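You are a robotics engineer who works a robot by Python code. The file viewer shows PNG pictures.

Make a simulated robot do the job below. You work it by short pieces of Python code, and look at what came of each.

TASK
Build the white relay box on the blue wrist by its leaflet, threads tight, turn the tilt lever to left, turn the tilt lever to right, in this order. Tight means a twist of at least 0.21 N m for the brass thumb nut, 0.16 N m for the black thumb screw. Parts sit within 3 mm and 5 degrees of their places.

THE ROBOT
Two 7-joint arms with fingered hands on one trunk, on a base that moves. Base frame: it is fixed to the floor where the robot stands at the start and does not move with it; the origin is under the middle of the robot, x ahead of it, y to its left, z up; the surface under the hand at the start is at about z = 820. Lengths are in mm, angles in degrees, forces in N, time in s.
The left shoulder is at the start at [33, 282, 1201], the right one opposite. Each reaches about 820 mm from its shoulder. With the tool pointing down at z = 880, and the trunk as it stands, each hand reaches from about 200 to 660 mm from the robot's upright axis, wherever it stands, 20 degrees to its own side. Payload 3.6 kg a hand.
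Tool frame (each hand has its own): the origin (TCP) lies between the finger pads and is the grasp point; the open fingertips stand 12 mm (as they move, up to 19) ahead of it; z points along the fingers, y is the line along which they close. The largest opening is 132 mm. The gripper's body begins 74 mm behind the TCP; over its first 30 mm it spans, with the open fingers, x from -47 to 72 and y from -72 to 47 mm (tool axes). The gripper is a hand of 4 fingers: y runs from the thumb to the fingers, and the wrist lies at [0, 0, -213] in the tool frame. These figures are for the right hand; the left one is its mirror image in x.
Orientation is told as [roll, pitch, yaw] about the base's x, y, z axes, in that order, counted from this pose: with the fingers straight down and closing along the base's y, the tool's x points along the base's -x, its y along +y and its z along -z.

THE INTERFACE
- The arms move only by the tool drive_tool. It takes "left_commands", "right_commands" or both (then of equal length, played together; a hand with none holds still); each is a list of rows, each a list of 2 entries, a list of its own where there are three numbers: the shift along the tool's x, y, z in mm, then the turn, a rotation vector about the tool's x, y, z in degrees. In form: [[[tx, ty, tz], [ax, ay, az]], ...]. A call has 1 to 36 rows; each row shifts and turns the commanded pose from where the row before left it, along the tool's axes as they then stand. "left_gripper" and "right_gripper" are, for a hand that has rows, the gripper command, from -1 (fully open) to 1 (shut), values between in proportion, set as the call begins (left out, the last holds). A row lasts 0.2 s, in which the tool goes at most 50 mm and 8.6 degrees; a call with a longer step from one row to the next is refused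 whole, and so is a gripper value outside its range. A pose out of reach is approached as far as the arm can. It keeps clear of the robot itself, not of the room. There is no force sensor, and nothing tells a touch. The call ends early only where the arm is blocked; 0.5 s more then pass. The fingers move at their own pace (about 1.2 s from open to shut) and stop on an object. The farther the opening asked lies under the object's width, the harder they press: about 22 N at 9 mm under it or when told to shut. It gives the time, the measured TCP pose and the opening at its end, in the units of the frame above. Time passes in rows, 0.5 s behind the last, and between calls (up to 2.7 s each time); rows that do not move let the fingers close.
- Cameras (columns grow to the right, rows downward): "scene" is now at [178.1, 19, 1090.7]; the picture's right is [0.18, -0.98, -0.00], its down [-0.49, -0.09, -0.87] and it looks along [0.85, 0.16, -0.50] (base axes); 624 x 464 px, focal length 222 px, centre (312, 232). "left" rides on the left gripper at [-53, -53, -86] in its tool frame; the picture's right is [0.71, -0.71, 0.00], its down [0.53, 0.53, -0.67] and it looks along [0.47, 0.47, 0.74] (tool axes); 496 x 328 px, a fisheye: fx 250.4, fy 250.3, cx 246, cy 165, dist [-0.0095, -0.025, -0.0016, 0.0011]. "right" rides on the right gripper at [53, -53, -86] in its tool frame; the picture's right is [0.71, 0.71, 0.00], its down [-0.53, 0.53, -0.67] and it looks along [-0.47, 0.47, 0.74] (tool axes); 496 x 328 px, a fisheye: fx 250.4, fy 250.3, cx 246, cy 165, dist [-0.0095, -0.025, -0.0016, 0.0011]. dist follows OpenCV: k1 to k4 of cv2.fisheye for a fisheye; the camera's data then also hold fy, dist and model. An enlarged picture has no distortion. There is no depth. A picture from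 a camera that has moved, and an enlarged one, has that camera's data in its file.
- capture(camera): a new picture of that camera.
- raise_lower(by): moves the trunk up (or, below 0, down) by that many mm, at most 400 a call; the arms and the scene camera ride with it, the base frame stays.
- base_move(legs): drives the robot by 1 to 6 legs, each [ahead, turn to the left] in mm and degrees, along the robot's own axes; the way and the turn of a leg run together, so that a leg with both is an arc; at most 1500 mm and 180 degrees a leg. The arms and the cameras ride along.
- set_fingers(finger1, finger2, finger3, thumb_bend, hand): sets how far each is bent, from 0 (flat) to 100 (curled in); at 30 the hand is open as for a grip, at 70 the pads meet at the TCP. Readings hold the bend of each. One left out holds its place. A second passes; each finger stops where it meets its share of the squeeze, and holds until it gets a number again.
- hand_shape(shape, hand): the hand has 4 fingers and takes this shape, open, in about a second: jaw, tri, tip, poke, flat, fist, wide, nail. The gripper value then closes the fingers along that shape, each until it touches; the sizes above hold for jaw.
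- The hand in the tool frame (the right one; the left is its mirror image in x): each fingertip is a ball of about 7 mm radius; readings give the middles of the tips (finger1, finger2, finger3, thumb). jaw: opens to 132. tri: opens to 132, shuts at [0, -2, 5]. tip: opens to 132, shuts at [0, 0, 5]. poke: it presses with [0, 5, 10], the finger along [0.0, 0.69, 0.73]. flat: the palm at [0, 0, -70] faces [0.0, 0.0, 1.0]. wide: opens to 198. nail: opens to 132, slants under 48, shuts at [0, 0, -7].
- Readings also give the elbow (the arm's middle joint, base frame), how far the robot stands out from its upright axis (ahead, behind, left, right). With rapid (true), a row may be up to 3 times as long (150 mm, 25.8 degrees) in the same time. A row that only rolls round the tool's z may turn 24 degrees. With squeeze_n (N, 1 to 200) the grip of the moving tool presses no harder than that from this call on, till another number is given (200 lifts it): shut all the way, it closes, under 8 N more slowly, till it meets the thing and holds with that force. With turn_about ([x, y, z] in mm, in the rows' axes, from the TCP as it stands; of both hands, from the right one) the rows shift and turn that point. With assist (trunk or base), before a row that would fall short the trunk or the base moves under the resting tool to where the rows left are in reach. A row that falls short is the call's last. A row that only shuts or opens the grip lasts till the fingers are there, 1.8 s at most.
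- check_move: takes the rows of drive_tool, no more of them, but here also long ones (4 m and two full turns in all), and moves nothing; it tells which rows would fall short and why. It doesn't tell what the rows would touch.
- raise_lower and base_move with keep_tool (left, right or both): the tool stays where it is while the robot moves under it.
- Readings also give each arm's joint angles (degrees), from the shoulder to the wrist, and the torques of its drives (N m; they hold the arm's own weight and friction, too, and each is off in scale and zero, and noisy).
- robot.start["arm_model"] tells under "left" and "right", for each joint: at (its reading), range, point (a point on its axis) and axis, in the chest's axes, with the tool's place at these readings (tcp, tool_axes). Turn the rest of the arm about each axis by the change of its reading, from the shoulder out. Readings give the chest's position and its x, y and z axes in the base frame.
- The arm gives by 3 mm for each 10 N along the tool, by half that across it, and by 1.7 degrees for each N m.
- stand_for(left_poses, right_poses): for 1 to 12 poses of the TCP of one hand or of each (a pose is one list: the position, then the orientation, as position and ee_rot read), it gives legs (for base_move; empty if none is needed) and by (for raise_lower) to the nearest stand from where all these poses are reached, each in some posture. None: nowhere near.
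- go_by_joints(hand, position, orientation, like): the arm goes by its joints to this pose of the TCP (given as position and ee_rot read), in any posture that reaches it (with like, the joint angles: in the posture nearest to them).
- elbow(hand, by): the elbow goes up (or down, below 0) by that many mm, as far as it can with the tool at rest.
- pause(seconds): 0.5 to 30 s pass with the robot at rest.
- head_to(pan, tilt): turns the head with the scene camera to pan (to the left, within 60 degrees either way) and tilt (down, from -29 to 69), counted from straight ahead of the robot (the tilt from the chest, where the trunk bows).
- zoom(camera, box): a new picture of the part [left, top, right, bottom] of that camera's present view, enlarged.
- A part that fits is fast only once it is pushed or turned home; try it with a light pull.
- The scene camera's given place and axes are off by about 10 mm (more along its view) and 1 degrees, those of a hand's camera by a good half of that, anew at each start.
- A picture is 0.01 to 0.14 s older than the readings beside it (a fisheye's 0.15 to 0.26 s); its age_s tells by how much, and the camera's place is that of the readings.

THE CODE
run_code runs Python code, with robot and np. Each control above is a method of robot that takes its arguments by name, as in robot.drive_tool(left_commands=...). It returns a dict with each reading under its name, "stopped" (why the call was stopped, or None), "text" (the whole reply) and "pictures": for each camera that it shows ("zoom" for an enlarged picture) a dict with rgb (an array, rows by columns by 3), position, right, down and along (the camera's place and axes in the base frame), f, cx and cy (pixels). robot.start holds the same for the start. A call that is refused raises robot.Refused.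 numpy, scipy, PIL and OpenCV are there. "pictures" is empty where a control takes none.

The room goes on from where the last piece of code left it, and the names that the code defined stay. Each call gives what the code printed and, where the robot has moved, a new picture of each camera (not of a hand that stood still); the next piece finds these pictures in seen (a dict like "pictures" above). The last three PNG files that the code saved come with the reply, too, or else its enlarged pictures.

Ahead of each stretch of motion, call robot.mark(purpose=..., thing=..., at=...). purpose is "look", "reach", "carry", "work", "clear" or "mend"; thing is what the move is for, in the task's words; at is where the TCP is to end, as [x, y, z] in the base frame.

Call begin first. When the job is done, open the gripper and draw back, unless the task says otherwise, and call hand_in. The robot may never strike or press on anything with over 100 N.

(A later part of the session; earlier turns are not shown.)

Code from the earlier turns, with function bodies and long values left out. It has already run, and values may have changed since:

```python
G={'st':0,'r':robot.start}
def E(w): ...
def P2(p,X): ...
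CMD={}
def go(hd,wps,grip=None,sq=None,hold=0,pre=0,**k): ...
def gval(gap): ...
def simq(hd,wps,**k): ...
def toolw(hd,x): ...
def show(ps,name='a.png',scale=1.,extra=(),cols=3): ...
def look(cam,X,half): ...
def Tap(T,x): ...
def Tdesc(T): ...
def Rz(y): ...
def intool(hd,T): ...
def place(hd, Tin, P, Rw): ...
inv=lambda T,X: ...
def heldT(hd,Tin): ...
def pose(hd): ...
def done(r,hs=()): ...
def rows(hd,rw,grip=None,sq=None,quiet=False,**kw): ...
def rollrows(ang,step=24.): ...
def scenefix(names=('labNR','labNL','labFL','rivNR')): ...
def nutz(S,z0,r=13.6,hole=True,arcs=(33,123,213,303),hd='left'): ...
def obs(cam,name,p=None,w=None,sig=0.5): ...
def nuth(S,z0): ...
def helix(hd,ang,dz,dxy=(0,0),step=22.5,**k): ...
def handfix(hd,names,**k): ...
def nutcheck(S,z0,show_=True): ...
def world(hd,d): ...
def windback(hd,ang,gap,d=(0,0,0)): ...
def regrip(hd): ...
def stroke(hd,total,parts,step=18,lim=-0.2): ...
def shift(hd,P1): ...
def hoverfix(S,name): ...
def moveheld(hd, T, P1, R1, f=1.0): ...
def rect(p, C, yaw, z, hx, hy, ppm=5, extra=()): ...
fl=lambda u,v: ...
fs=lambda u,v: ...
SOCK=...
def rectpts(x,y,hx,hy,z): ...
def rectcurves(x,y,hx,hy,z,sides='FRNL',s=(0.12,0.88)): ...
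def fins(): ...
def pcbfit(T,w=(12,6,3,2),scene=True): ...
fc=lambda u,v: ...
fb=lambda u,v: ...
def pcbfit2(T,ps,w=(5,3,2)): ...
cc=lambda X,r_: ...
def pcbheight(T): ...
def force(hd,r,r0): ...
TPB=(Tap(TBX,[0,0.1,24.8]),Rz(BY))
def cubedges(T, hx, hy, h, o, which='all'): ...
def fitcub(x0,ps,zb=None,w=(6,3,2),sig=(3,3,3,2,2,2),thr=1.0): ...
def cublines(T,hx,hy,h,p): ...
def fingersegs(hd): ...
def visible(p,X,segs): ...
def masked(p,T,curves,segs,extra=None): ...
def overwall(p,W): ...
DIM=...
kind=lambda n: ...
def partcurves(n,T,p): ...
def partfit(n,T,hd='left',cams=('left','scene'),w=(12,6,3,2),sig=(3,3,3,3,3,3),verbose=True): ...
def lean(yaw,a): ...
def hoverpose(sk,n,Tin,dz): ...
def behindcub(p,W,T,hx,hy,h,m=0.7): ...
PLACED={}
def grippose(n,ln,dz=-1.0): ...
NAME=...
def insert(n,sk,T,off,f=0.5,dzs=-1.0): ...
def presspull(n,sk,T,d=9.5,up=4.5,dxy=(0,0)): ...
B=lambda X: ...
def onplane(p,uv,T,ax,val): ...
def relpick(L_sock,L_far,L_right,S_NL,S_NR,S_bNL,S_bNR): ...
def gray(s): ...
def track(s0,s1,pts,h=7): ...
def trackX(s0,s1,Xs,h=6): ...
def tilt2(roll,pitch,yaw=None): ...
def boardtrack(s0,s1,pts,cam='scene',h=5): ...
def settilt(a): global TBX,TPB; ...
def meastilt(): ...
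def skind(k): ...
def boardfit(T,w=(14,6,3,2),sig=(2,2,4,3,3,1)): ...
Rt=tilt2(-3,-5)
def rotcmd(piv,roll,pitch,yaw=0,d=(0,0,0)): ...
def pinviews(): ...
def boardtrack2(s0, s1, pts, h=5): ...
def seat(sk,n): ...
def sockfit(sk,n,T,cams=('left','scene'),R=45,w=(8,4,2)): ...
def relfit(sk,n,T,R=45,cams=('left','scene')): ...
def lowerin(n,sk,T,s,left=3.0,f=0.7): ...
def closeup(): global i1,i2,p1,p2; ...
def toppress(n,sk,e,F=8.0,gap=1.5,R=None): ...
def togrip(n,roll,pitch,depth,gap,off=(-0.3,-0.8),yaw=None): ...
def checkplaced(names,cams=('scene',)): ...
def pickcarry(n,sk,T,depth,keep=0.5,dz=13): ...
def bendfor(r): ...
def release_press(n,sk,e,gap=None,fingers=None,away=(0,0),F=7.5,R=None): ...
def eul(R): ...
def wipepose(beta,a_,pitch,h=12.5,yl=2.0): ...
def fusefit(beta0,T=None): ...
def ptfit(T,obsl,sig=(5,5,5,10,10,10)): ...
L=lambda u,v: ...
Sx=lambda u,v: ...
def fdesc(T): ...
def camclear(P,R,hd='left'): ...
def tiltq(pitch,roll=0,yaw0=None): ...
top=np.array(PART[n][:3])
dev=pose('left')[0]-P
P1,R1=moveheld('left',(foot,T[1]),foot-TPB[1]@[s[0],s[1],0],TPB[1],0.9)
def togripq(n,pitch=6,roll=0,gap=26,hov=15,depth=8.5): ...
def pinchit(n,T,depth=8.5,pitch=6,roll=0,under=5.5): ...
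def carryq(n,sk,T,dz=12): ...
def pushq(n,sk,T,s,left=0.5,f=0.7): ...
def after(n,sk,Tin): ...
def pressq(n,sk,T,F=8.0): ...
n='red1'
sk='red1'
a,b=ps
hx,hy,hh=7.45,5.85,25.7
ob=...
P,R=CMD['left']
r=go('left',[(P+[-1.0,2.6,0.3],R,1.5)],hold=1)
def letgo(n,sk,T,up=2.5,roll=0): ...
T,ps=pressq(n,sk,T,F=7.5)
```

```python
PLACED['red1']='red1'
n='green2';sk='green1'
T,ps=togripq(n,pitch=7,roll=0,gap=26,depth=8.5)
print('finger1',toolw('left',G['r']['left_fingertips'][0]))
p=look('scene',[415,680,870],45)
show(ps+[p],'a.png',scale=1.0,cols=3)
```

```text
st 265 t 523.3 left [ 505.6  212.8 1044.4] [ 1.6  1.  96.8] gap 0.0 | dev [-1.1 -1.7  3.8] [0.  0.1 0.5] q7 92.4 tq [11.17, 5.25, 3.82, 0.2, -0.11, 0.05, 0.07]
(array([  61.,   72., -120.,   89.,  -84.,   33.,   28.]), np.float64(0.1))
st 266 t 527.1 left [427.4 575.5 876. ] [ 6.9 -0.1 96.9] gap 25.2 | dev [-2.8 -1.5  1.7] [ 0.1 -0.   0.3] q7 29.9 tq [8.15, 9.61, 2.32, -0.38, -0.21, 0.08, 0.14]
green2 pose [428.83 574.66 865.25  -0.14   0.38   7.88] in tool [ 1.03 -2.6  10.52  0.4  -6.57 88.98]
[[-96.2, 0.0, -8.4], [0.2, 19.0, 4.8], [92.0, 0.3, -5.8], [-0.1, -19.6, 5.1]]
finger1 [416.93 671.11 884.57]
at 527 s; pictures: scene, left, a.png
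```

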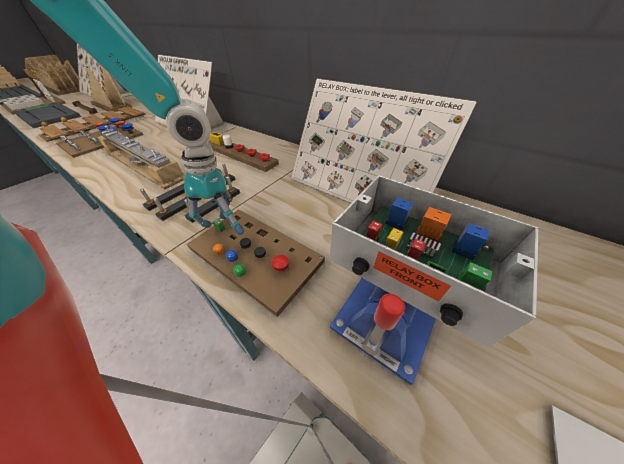

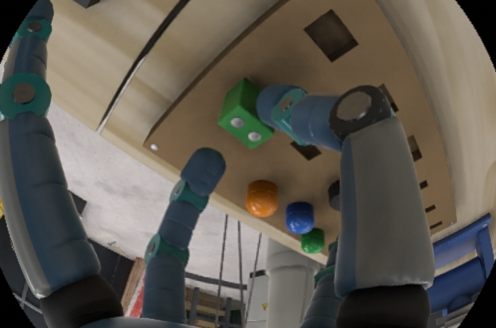

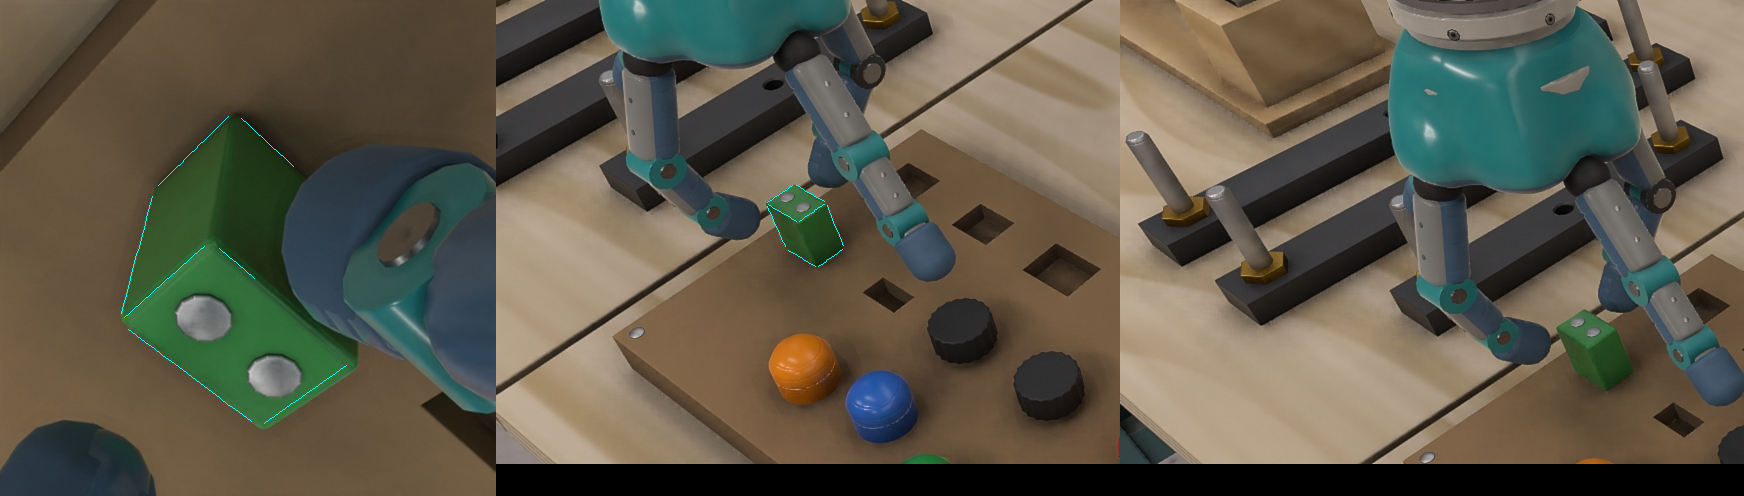

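```python
meastilt();print(G.get('tilt'))
o=checkplaced(['red1','yellow','red2','green2'])
T,ps=pinchit(n,T,depth=8,pitch=7,roll=0,under=9)
r=done(robot.set_fingers(hand='left',finger3=39),['left']);print(r['left_fingertips'],r['left_bend'])
T,ps=partfit(n,T,w=(10,6,4,2));print('tips in part',[inv(T,toolw('left',r['left_fingertips'][i])).round(1) for i in (1,3)])
show(ps,'a.png',scale=1.3)
```

```text
lugL 0.72 [-0.1 -0.6] 1.0
lugR 0.57 [-0.5  0.4] 0.97
0.6468712763256592
red1 [-0.2  0.3  0.6] [-0.3 -0.2 -0.8]
yellow [-0.2  0.6  0. ] [-0.7 -0.1 -0.7]
red2 [-0.1 -0.5  0.5] [ 0.1 -2.5  0.5]
green2 [0.1 0.5 0.4] [-0.2 -0.2  0.6]
st 267 t 528.4 left [429.3 573.7 864.7] [ 7.  -0.1 97.6] gap 25.2 | dev [-3.2 -2.6  3.1] [ 0.2 -0.1  0. ] q7 29.9 tq [7.55, 9.39, 2.0, -0.31, -0.21, -0.05, 0.16]
miss [-0.37 -1.1   1.72]
st 268 t 530.3 left [429.  573.8 864.7] [ 7.  -0.1 97.6] gap 12.3 | dev [-3.4 -2.5  3.1] [ 0.3 -0.1  0. ] q7 30.0 tq [8.1, 9.19, 2.16, -0.55, -0.12, 0.16, 0.12]
[[-78.6, -1.2, 2.0], [-0.4, 10.6, 3.7], [80.3, -0.6, 2.5], [-0.1, -12.8, 4.6]] 12.3
green2 pose [429.27 573.9  867.45   0.09   3.08   7.82] in tool [-0.11  0.1  -2.78  0.05 -3.88 89.8 ]
tips in part [array([-10.9,   0.3,  -5.8]), array([12.4, -0. , -8.2])]
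st 269 t 531.3 left [429.  573.8 864.7] [ 7.  -0.1 97.6] gap 61.2 | dev [-3.4 -2.5  3.1] [ 0.3 -0.1  0. ] q7 30.0 tq [7.79, 9.47, 2.01, -0.5, -0.12, 0.21, 0.13]
[[-75.5, 0.6, 3.4], [-0.4, 10.6, 3.7], [69.3, 0.1, 4.6], [-0.1, -12.8, 4.6]] [28.0, 68.0, 32.0, 66.0]
green2 pose [429.23 573.92 867.43   0.14   3.06   7.83] in tool [-0.08  0.14 -2.7   0.   -3.91 89.8 ]
tips in part [array([-10.9,   0.4,  -5.7]), array([12.4, -0. , -8.2])]
at 531 s; pictures: scene, left, a.png
```

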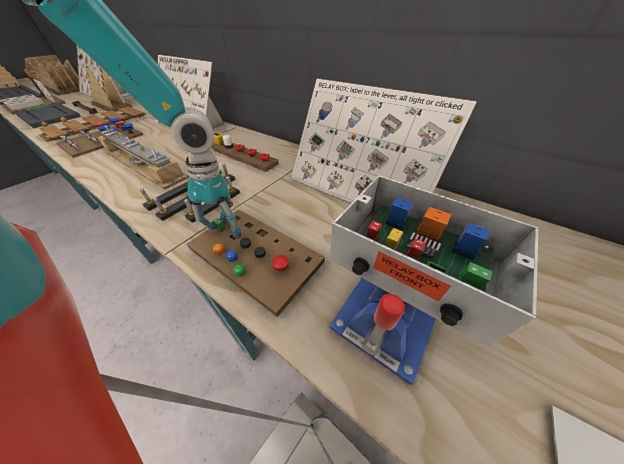

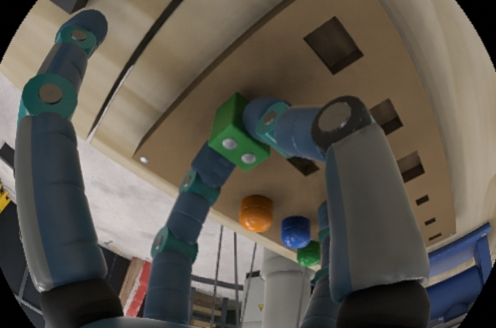

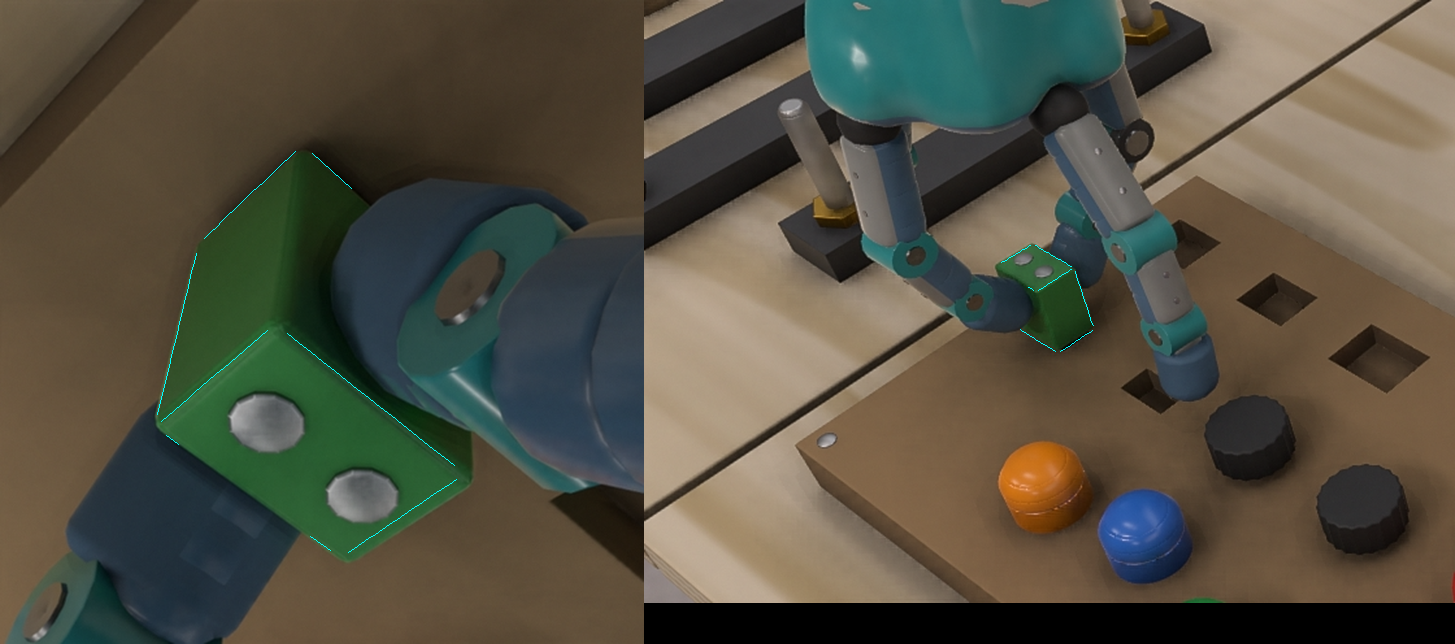

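```python
Tin=intool('left',T);robot.mark(purpose='carry',thing=NAME[kind(n)],at=list(map(float,seat(sk,n))))
P,R=CMD['left']
r=go('left',[(P+[0,0,13],R,8),(P+[6,-25,62],R,25)],rnd=0.8);print(r['left_fingertips'],r['left_bend'])
r=done(robot.set_fingers(hand='left',finger1=0),['left']);print(r['left_fingertips'],r['left_bend'])
T,ps=partfit(n,heldT('left',Tin),w=(10,6,4,2));print('tips in part',[inv(T,toolw('left',r['left_fingertips'][i])).round(1) for i in (1,3)])
show(ps,'a.png',scale=1.2)
```

```text
st 270 t 532.9 left [436.6 549.2 926.6] [ 7.2  0.1 98.1] gap 61.2 | dev [-1.9 -2.1  3. ] [0.  0.2 0.5] q7 37.3 tq [8.13, 6.97, 3.0, -0.61, -0.06, 0.18, 0.11]
[[-75.5, 0.6, 3.4], [-0.4, 10.6, 3.7], [69.3, 0.1, 4.6], [-0.1, -12.8, 4.6]] [28.0, 68.0, 32.0, 66.0]
st 271 t 533.8 left [436.9 549.2 926.5] [ 7.2  0.1 98.1] gap 85.2 | dev [-1.5 -2.1  2.9] [0.  0.2 0.5] q7 37.2 tq [7.86, 7.19, 2.43, -0.44, -0.16, 0.06, 0.14]
[[-97.4, -0.9, -10.7], [-0.4, 10.6, 3.7], [59.3, 0.4, 5.2], [-0.1, -12.8, 4.6]] [1.0, 68.0, 38.0, 66.0]
green2 pose [437.31 549.42 929.3    0.14   3.34   8.64] in tool [-0.2  -0.05 -2.85 -0.17 -3.91 89.45]
tips in part [array([-11.1,   0.3,  -5.8]), array([12.2, -0.2, -8.3])]
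at 534 s; pictures: scene, left, a.png
```

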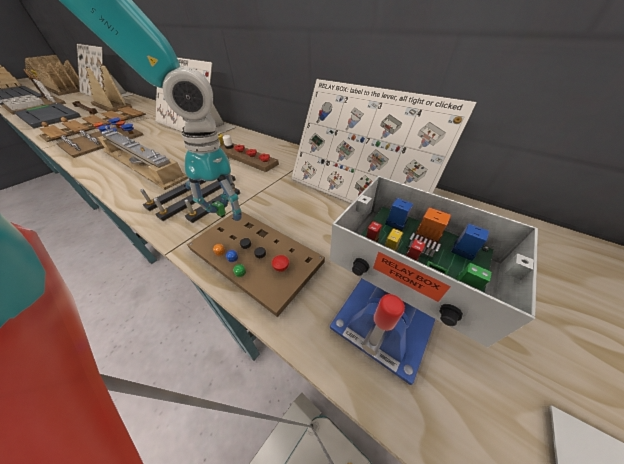

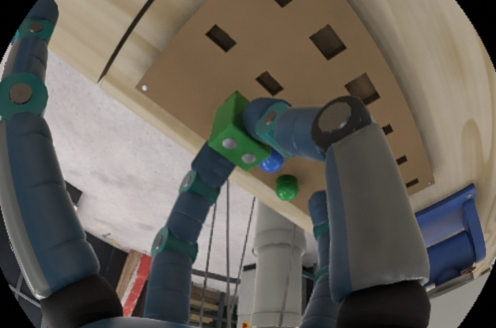

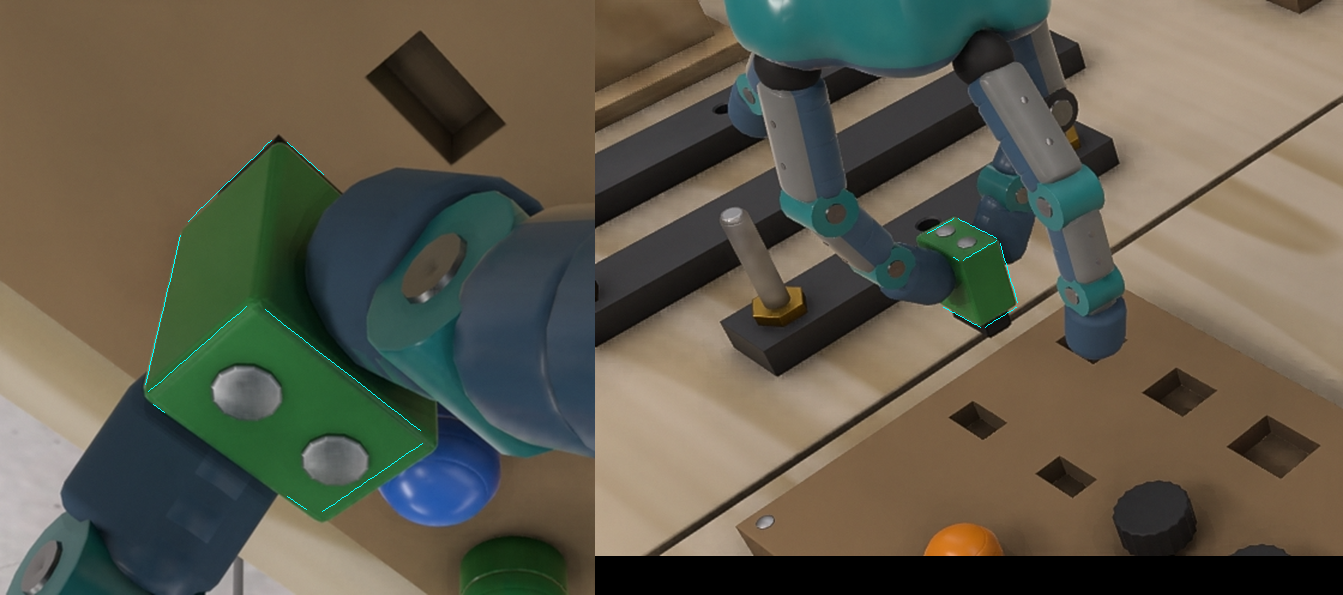

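```python
Tin=intool('left',T)
Ph,Rh=place('left',Tin,seat(sk,n)+[0,0,13],TPB[1]);Ph=Ph-[-0.2,-1.8,4.0];Rh=Rz(-0.3)@Rh;P,R=CMD['left']
wps=[([(P[0]+Ph[0])/2,400,1045],Rh),([Ph[0],335,1092],Rh),([Ph[0],Ph[1]+12,1092],Rh),(Ph+[0,0,34],Rh,25),(Ph,Rh,12)]
print(simq('left',wps,rnd=0.8))
r=go('left',wps,rnd=0.8,hold=3);G['r0']=r;print(r['left_fingertips'],[inv(TPB,x).round(1) for x in toolw('left',r['left_fingertips'])])
T,ps=partfit(n,heldT('left',Tin),sig=(1.5,1.5,0.7,3,3,3))
s,pv=relfit(sk,n,T)
show(pv,'a.png',scale=1.0,cols=3)
```

```text
(array([  93.,   25., -105.,   99.,  -85.,   58.,   91.]), np.float64(0.2))
st 272 t 538.1 left [ 515.6  123.5 1035.3] [ 3.9 -0.4 96.2] gap 85.7 | dev [-0.3 -1.6  2.2] [-0.   0.   0.2] q7 91.2 tq [11.16, 5.29, 3.98, -0.71, -0.17, 0.01, 0.15]
[[-97.5, -0.4, -11.0], [-0.4, 10.6, 3.7], [59.0, -0.5, 4.3], [-0.1, -12.8, 4.6]] [array([-28.3,  71.3,  54.5]), array([-41.3, -25.7,  40.9]), array([-30.9, -85.2,  39.8]), array([-18. , -26.3,  38.4])]
green2 pose [ 517.12  124.56 1040.17    0.23    1.47    7.3 ] in tool [-0.95 -1.3  -4.99  0.27 -2.45 88.88]
left socket shift [-0.11  0.13 -0.  ] foot-socket [0.36 0.74 6.21]
scene socket shift [-0.    0.57 -0.01] foot-socket [0.25 0.3  6.22]
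left rel [0.34 0.73 6.21] per mm up [0.53 0.42]
scene rel [-1.26  0.46  6.21] per mm up [-1.04  0.14]
foot-socket [-0.23  0.34] dz -0.91
at 538 s; pictures: scene, left, a.png
```

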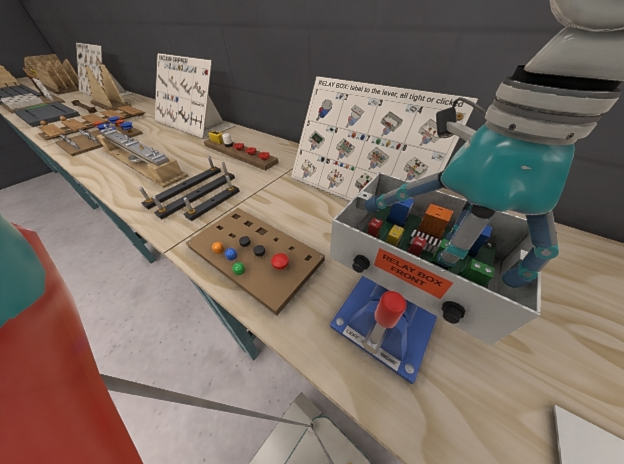

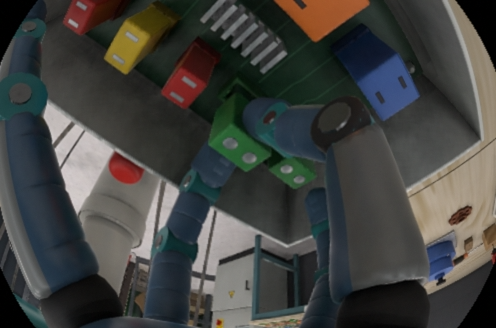

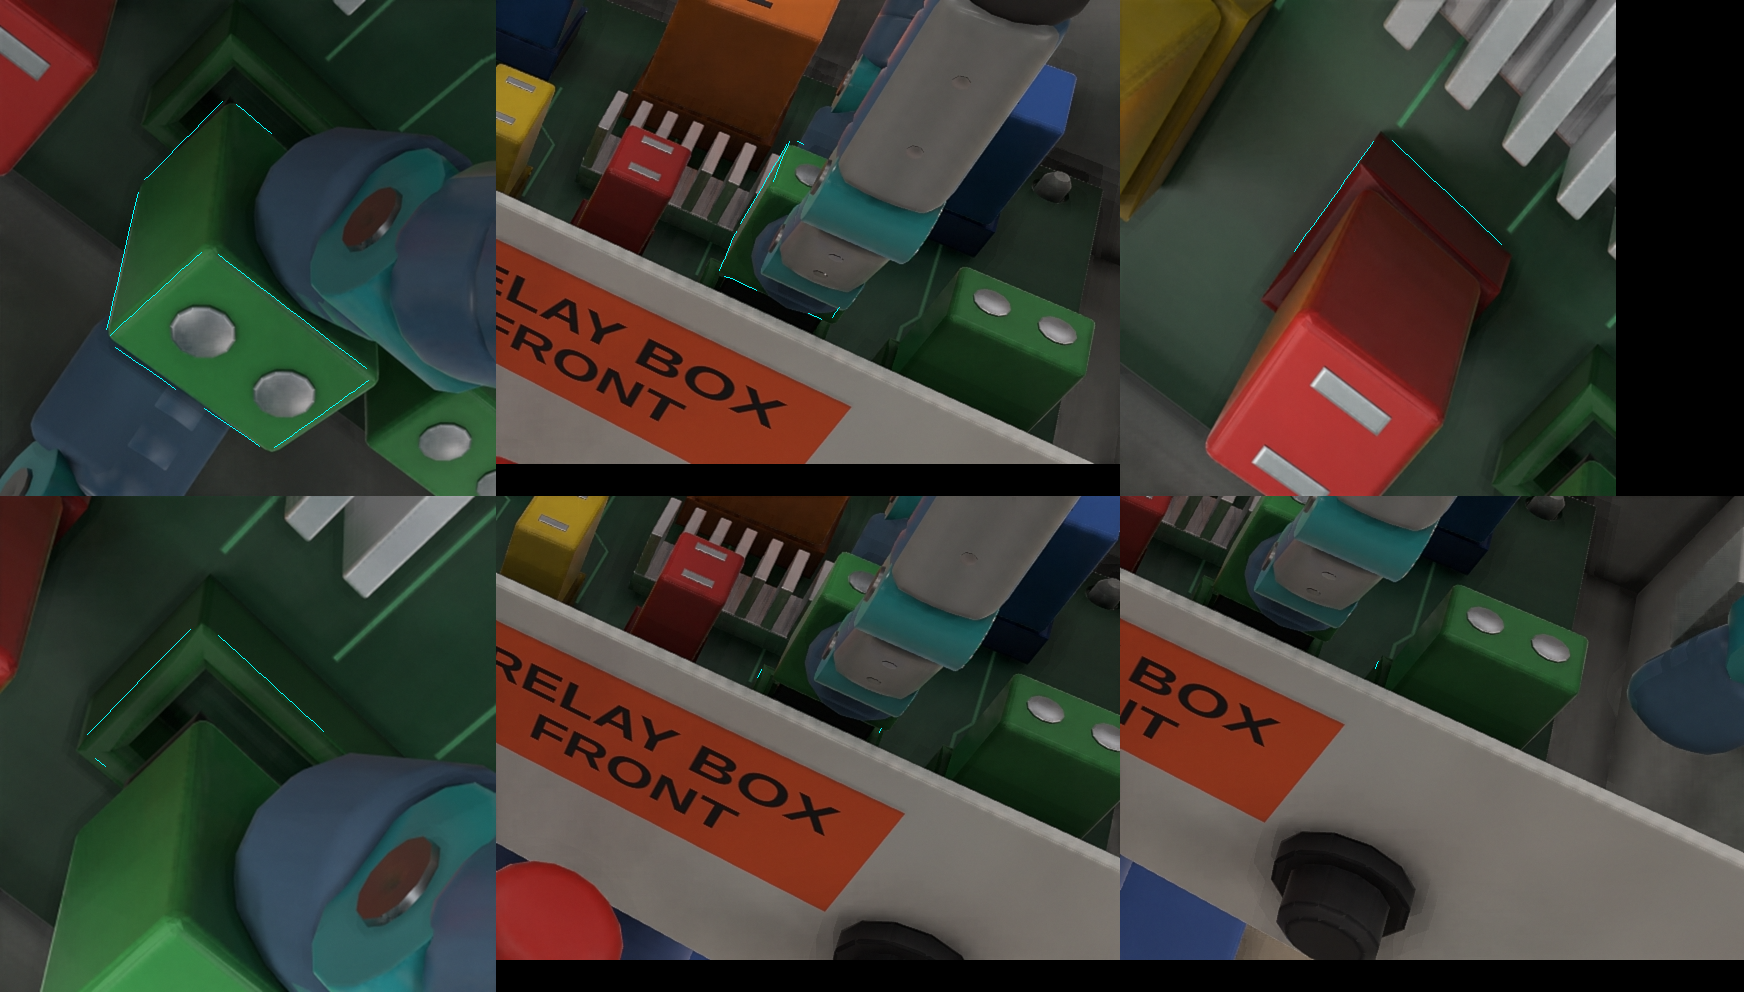

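```python
Tin=intool('left',T)
T,ps,e=pushq(n,sk,T,s,left=-2.0,f=0.4)
print([inv(TPB,x).round(1) for x in toolw('left',G['r']['left_fingertips'])])
show(ps,'a.png',scale=1.15)
```

```text
height 12.300382690701781
st 273 t 540.2 left [ 515.7  122.2 1025.9] [ 3.4 -0.6 96.2] gap 85.6 | dev [-0.3 -2.4  7.1] [0.  0.1 0.5] q7 92.0 tq [8.84, 3.73, 2.17, -0.31, -0.15, -0.15, 0.1]
F [-0.6 -0.8 -7.4] [[-97.5, -0.4, -11.0], [-0.4, 10.6, 3.7], [59.0, -0.5, 4.3], [0.1, -12.2, 4.2]]
green2 pose [ 517.49  123.08 1032.93    3.14    1.96    4.58] in tool [-0.76 -1.5  -7.1  -2.6  -1.5  91.68]
err [ 1.54 -0.36  5.97]
[array([-28.6,  69.9,  45.5]), array([-41.3, -27.1,  31.5]), array([-30.9, -86.6,  30.3]), array([-18.6, -27.8,  29.7])]
at 540 s; pictures: scene, left, a.png
```

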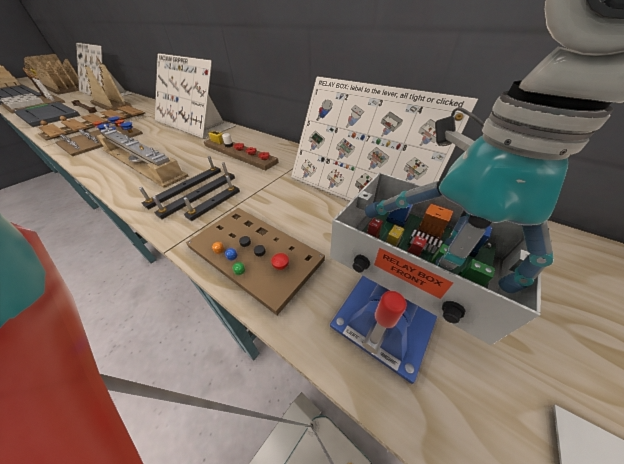

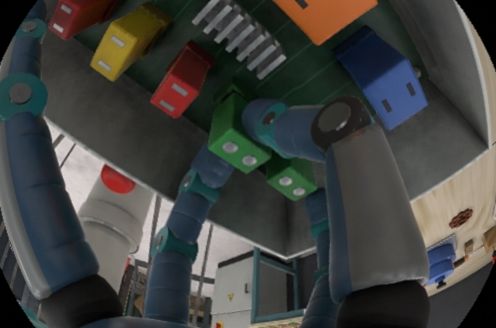

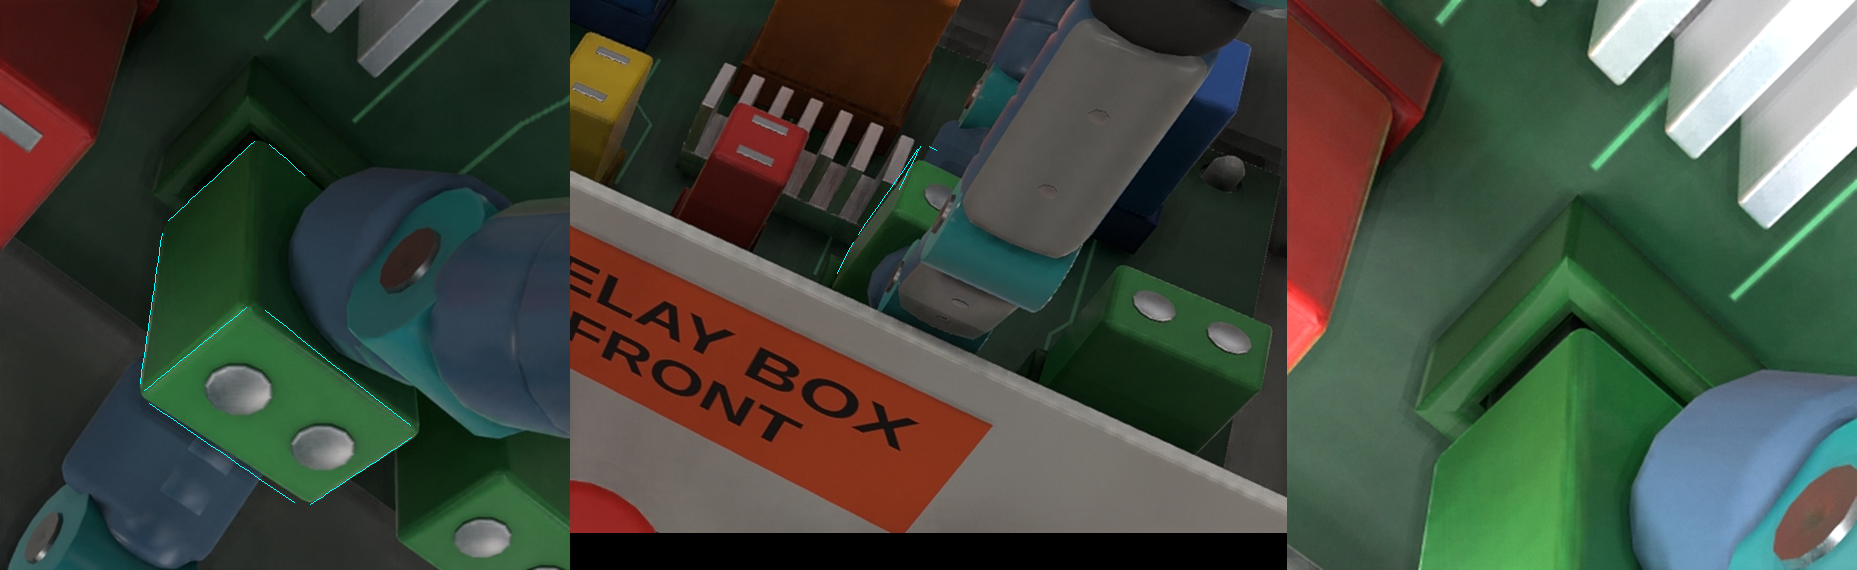

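```python
a,b=ps[:2];S=1.15;hx,hy,hh=7.0,10.0,26.1
L=lambda u,v:np.array([u,v])/S;Sx=lambda u,v:np.array([u-570,v])/S
ob=[(a,[hx,hy,-.15],L(249,304)),(a,[-hx,hy,-.15],L(143,393)),(a,[-hx,-hy,-.15],L(310,503)),(a,[hx,-hy,-.15],L(417,430)),(a,[hx,hy,-hh],L(260,141)),(a,[-hx,hy,-hh],L(164,228)),
    (b,[hx,hy,-.15],Sx(920,160))]
T=ptfit(T,ob);print(Tdesc(T),T[0]-seat(sk,n),'foot',inv(TPB,Tap(T,[0,0,-33.2])),SOCK[sk])
T,ps=partfit(n,T,w=(4,3,3,2));print('err',T[0]-seat(sk,n),'foot',inv(TPB,Tap(T,[0,0,-33.2])))
show(ps,'a.png',scale=1.4)
```

```text
res [ 1.6  0.1  1.   2.4 -3.  -1.3 -2.5 -2.8 -1.3  0.5  3.6  0.8  0.6 -2.4]
[ 516.61  122.3  1031.32    3.31    1.52    6.18] [ 0.67 -1.14  4.36] foot [-30.43 -26.01   6.82] (-29.9, -26.4, 7.7, 12.1)
green2 pose [ 516.78  122.69 1031.97    3.48    0.81    5.99] in tool [-0.44 -0.81 -6.1  -2.85 -2.63 90.26]
err [ 0.84 -0.75  5.01] foot [-29.8  -25.54   7.46]
at 540 s; pictures: a.png
```

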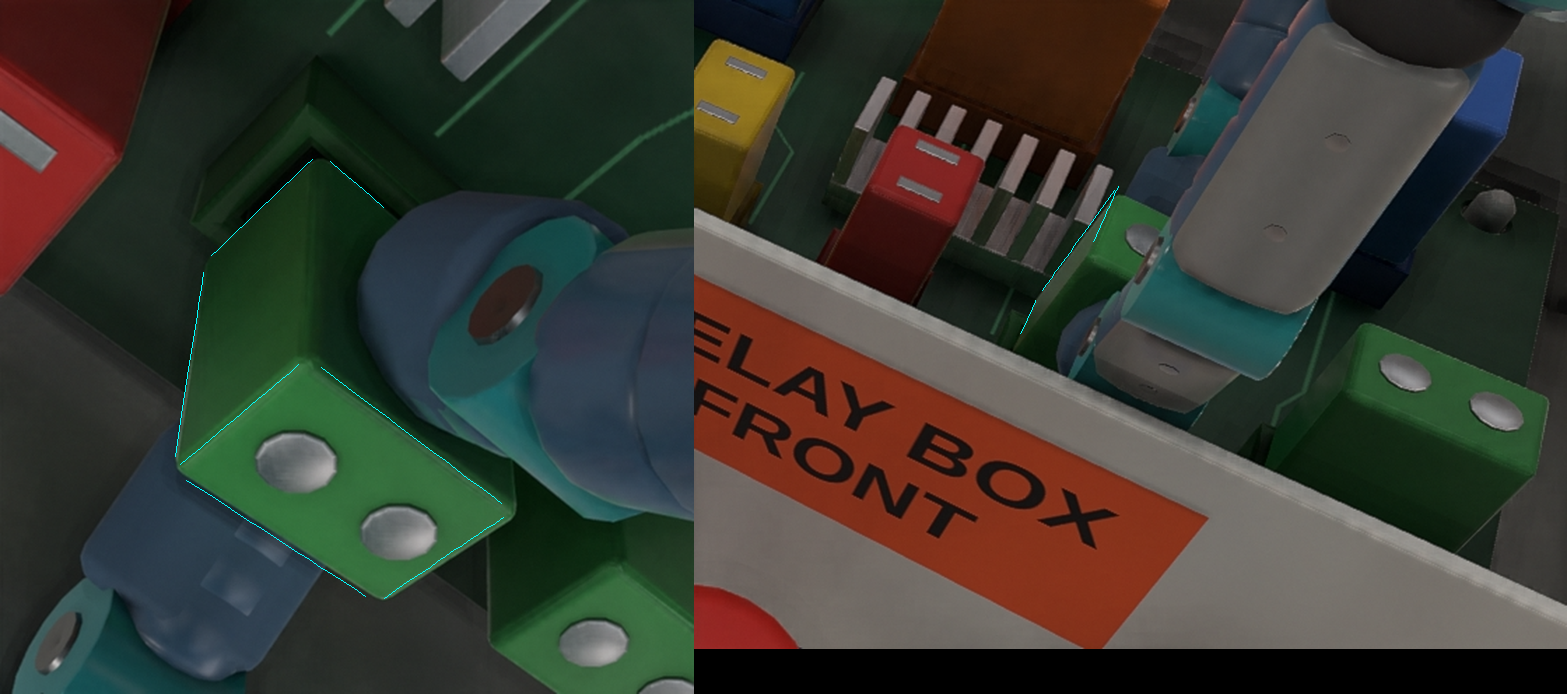

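```python
Tin=intool('left',T);P,R=CMD['left']
r=go('left',[(P+TPB[1]@[-0.4,1.4,-4.5],R,1.3)],hold=3);print('F',force('left',r,G['r0']),r['left_fingertips'])
print([inv(TPB,x).round(1) for x in toolw('left',r['left_fingertips'])])
T0_=heldT('left',Tin)
T,ps=partfit(n,T0_,cams=('left',),w=(16,8,4,2),sig=(1.5,1.5,1.5,3,3,3));print('err',T[0]-seat(sk,n))
a=look('left',Tap(TPB,[SOCK[sk][0]+SOCK[sk][2]-2,SOCK[sk][1]+SOCK[sk][3]-2,10]),9);a['rgb']=np.clip(np.asarray(a['rgb']).astype(float)*1.8,0,255)
b=look('scene',Tap(T,[0,0,-10]),25)
hx,hy,hh=DIM['green'];print([P2(b,Tap((seat(sk,n)+[0,0,h_],TPB[1]),[hx,hy,0]))*1.15 for h_ in (0,2,4)])
show([ps[0],b,a],'a.png',scale=1.15)
```

```text
st 274 t 541.9 left [ 515.4  123.1 1020.6] [ 3.4 -0.6 96.2] gap 84.8 | dev [ 0.  -2.9  6.3] [-0.   0.   0.5] q7 91.9 tq [8.83, 3.97, 1.69, -0.13, -0.13, 0.15, 0.11]
F [-1.   0.5 -7. ] [[-97.5, -0.4, -11.0], [0.8, 7.2, 3.1], [57.8, -0.5, 5.7], [0.3, -10.2, 2.8]]
[array([-28.8,  70.8,  40.1]), array([-38.1, -27.5,  26.6]), array([-31.1, -84.5,  23.6]), array([-20.7, -27.1,  25.9])]
green2 pose [ 517.25  124.59 1029.75   -0.46    1.06    7.16] in tool [-1.35 -1.5  -9.23  1.12 -2.3  89.09]
err [1.31 1.15 2.78]
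[array([330.3, 193.2]), array([334.89, 185.48]), array([339.53, 177.67])]
at 542 s; pictures: scene, left, a.png
```

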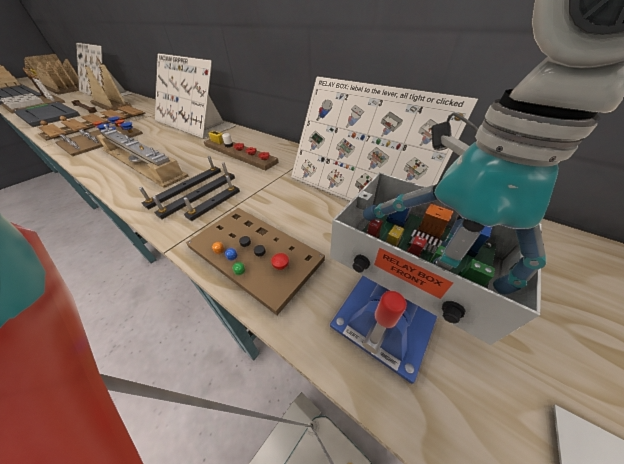

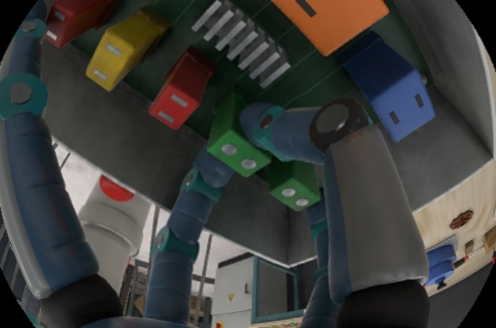

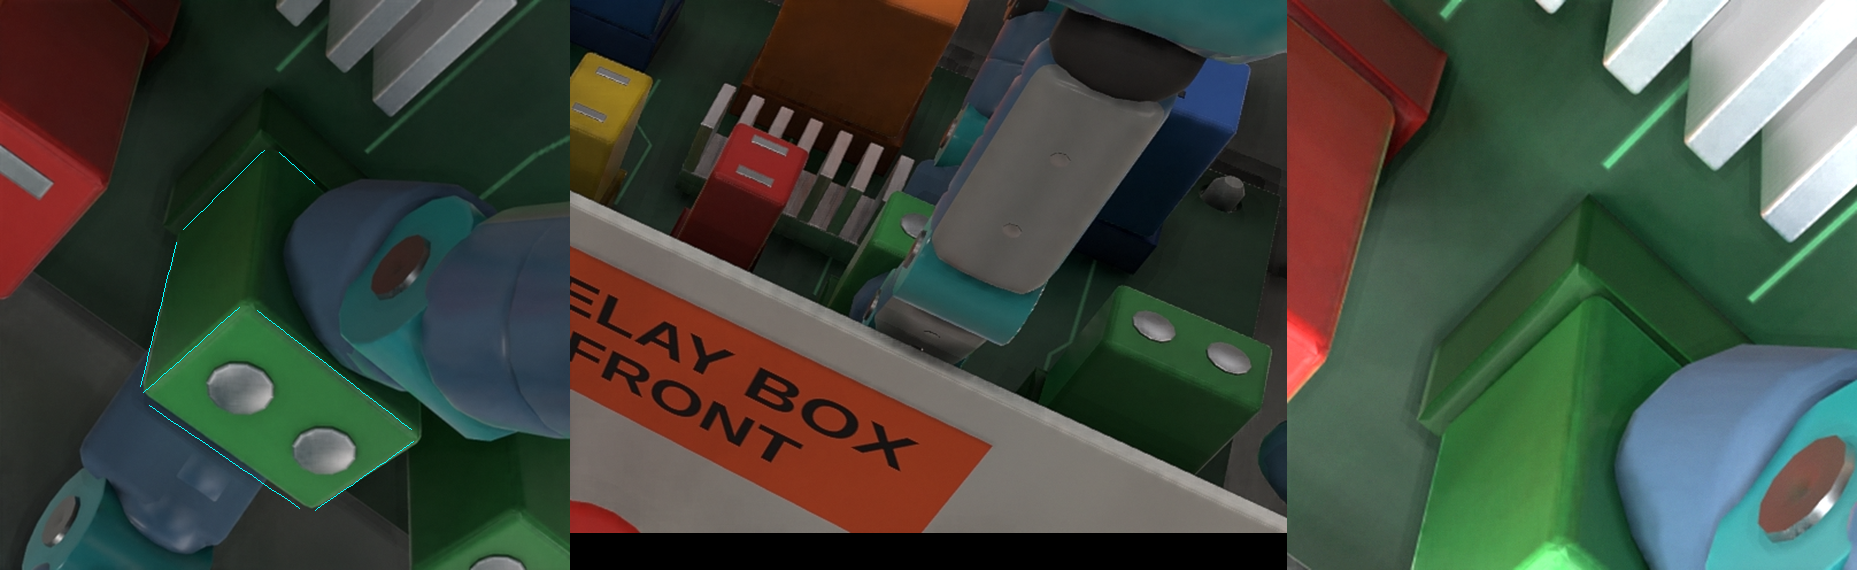

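```python
P,R=CMD['left'];r=go('left',[(P+[0,0,3.2],R,2)])
r=done(robot.set_fingers(hand='left',finger2=65,thumb=64),['left']);print(r['left_fingertips'])
P,R=CMD['left'];Rt=tiltq(1.5);top=seat(sk,n);dev=np.array([0.2,-2.5,2.3]);P1=top+[0,0,12]-Rt@[0,0,5.]-dev
if r['left_fingertips'][1][1]-r['left_fingertips'][3][1]>26:
    r=go('left',[(P+[0.3,0,10],R,4),(P1,Rt,6)],ease=False)
    r=done(robot.set_fingers(hand='left',finger2=73,thumb=72),['left']);print(r['left_fingertips']);G['r1']=r
    tips=toolw('left',r['left_fingertips']);m=(tips[1]+tips[3])/2;c=top-m;print('corr',c)
T,ps=partfit(n,(top,TPB[1]),w=(10,6,4,2),sig=(1.5,1.5,1.5,2,2,2));print('err',T[0]-top)
show(ps,'a.png',scale=1.3)
```

```text
st 275 t 542.4 left [ 515.3  123.1 1021. ] [ 3.5 -0.6 96.2] gap 84.8 | dev [-0.  -2.9  3.5] [-0.   0.2  0.5] q7 91.8 tq [10.05, 4.14, 2.89, -0.69, -0.16, 0.21, 0.09]
Traceback (most recent call last):
  File "code247", line 3, in <module>
    r=done(robot.set_fingers(hand='left',finger2=65,thumb=64),['left']);print(r['left_fingertips'])
           ~~~~~~~~~~~~~~~~~^^^^^^^^^^^^^^^^^^^^^^^^^^^^^^^^^
Refused: name a hand and at least one of finger1, finger2, finger3, thumb_bend, and nothing else
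at 542 s; pictures: scene
```

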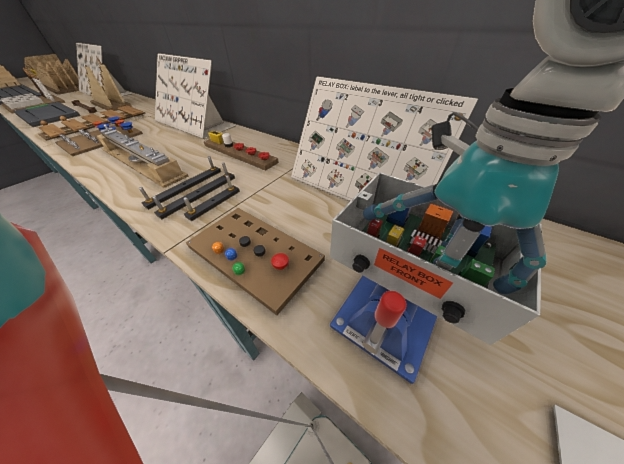

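```python
r=done(robot.set_fingers(hand='left',finger2=65,thumb_bend=64),['left']);print(r['left_fingertips'])
P,R=CMD['left'];Rt=tiltq(1.5);top=seat(sk,n);dev=np.array([0.2,-2.5,2.3]);P1=top+[0,0,12]-Rt@[0,0,5.]-dev
if r['left_fingertips'][1][1]-r['left_fingertips'][3][1]>26:
    r=go('left',[(P+[0.3,0,10],R,4),(P1,Rt,6)],ease=False)
    r=done(robot.set_fingers(hand='left',finger2=73,thumb_bend=72),['left']);print(r['left_fingertips']);G['r1']=r
    tips=toolw('left',r['left_fingertips']);m=(tips[1]+tips[3])/2;c=top-m;print('corr',c)
T,ps=partfit(n,(top,TPB[1]),w=(10,6,4,2),sig=(1.5,1.5,1.5,2,2,2));print('err',T[0]-top)
show(ps,'a.png',scale=1.3)
```

```text
st 276 t 543.7 left [ 516.5  123.9 1020.7] [ 4.1 -0.7 96.2] gap 86.2 | dev [ 1.1 -2.1  3.1] [-0.   0.8  0.5] q7 90.9 tq [9.08, 3.04, 2.67, 0.75, 0.09, -0.17, 0.13]
[[-97.5, -0.4, -11.0], [0.1, 13.3, 5.3], [57.8, -0.5, 5.7], [-0.2, -16.2, 5.4]]
st 277 t 545.0 left [ 515.8  122.  1044.5] [ 1.8 -0.2 96.4] gap 86.4 | dev [-0.1 -3.9  2.8] [0.2 0.3 0.1] q7 94.4 tq [11.08, 5.77, 3.64, -0.74, -0.21, -0.05, 0.1]
st 278 t 545.9 left [ 516.   122.3 1044.1] [ 1.8 -0.2 96.4] gap 85.2 | dev [ 0.1 -3.7  2.4] [0.2 0.3 0.1] q7 94.3 tq [11.36, 5.48, 4.08, -0.81, -0.19, 0.0, 0.11]
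[[-97.5, -0.4, -11.0], [0.6, 6.0, 4.5], [57.8, -0.5, 5.7], [0.1, -5.0, 3.3]]
corr [  0.53   1.59 -13.21]
green2 pose [ 516.49  124.12 1029.51    0.47   -2.26    9.92] in tool [-1.75 -1.16 14.52 -0.14 -4.06 86.48]
err [0.54 0.68 2.55]
at 546 s; pictures: scene, left, a.png
```

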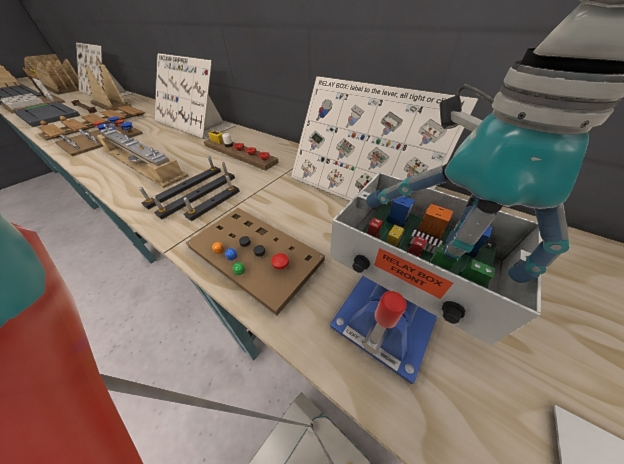

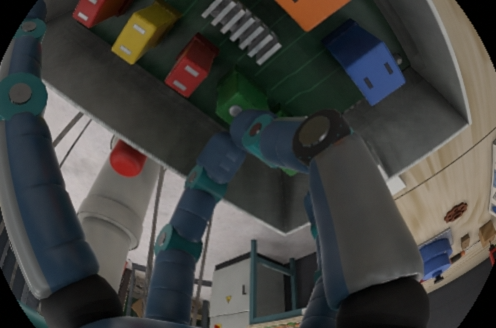

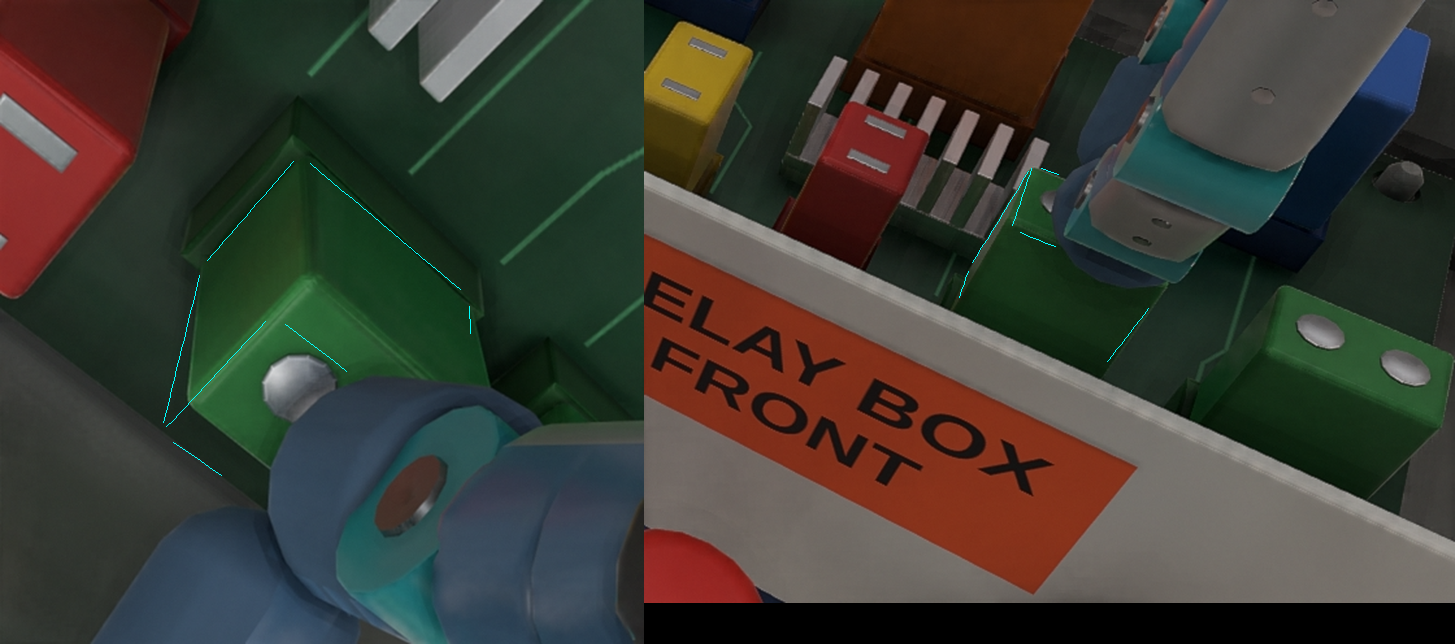

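```python
robot.mark(purpose='work',thing=NAME[kind(n)],at=list(map(float,top+[0,0,12])))
P,R=CMD['left'];c=top+TPB[1]@[1.0,0,0]-m
r=go('left',[(P+[c[0],c[1],-2.5],R,2),(P+[c[0]-0.5,c[1],c[2]+7-7.5],R,2.5)],hold=3);print('F',force('left',r,G['r1']),r['left_fingertips'])
T,ps=partfit(n,(top,TPB[1]),w=(10,6,4,2),sig=(1.5,1.5,1.5,2,2,2));print('err',T[0]-top)
a=look('left',Tap(TPB,[SOCK[sk][0]+SOCK[sk][2]-2,SOCK[sk][1]+SOCK[sk][3]-2,10]),9);a['rgb']=np.clip(np.asarray(a['rgb']).astype(float)*1.8,0,255)
show(ps+[a],'a.png',scale=1.15)
```

```text
st 279 t 548.6 left [ 516.6  124.3 1036.7] [ 1.4 -0.  96.5] gap 84.6 | dev [-0.3 -3.3  8.8] [ 0.  -0.1  0.2] q7 94.4 tq [7.56, 2.84, 1.81, -0.8, -0.31, -0.76, 0.04]
F [  0.5  -3.6 -13.2] [[-97.5, -0.4, -11.0], [0.6, 6.0, 4.5], [57.8, -0.5, 5.7], [-0.1, -2.9, 2.4]]
green2 pose [ 518.18  124.47 1030.07   -0.22    1.48    8.08] in tool [ 0.06 -1.75  6.61  0.28  0.04 88.43]
err [2.24 1.02 3.11]
at 549 s; pictures: scene, left, a.png
```

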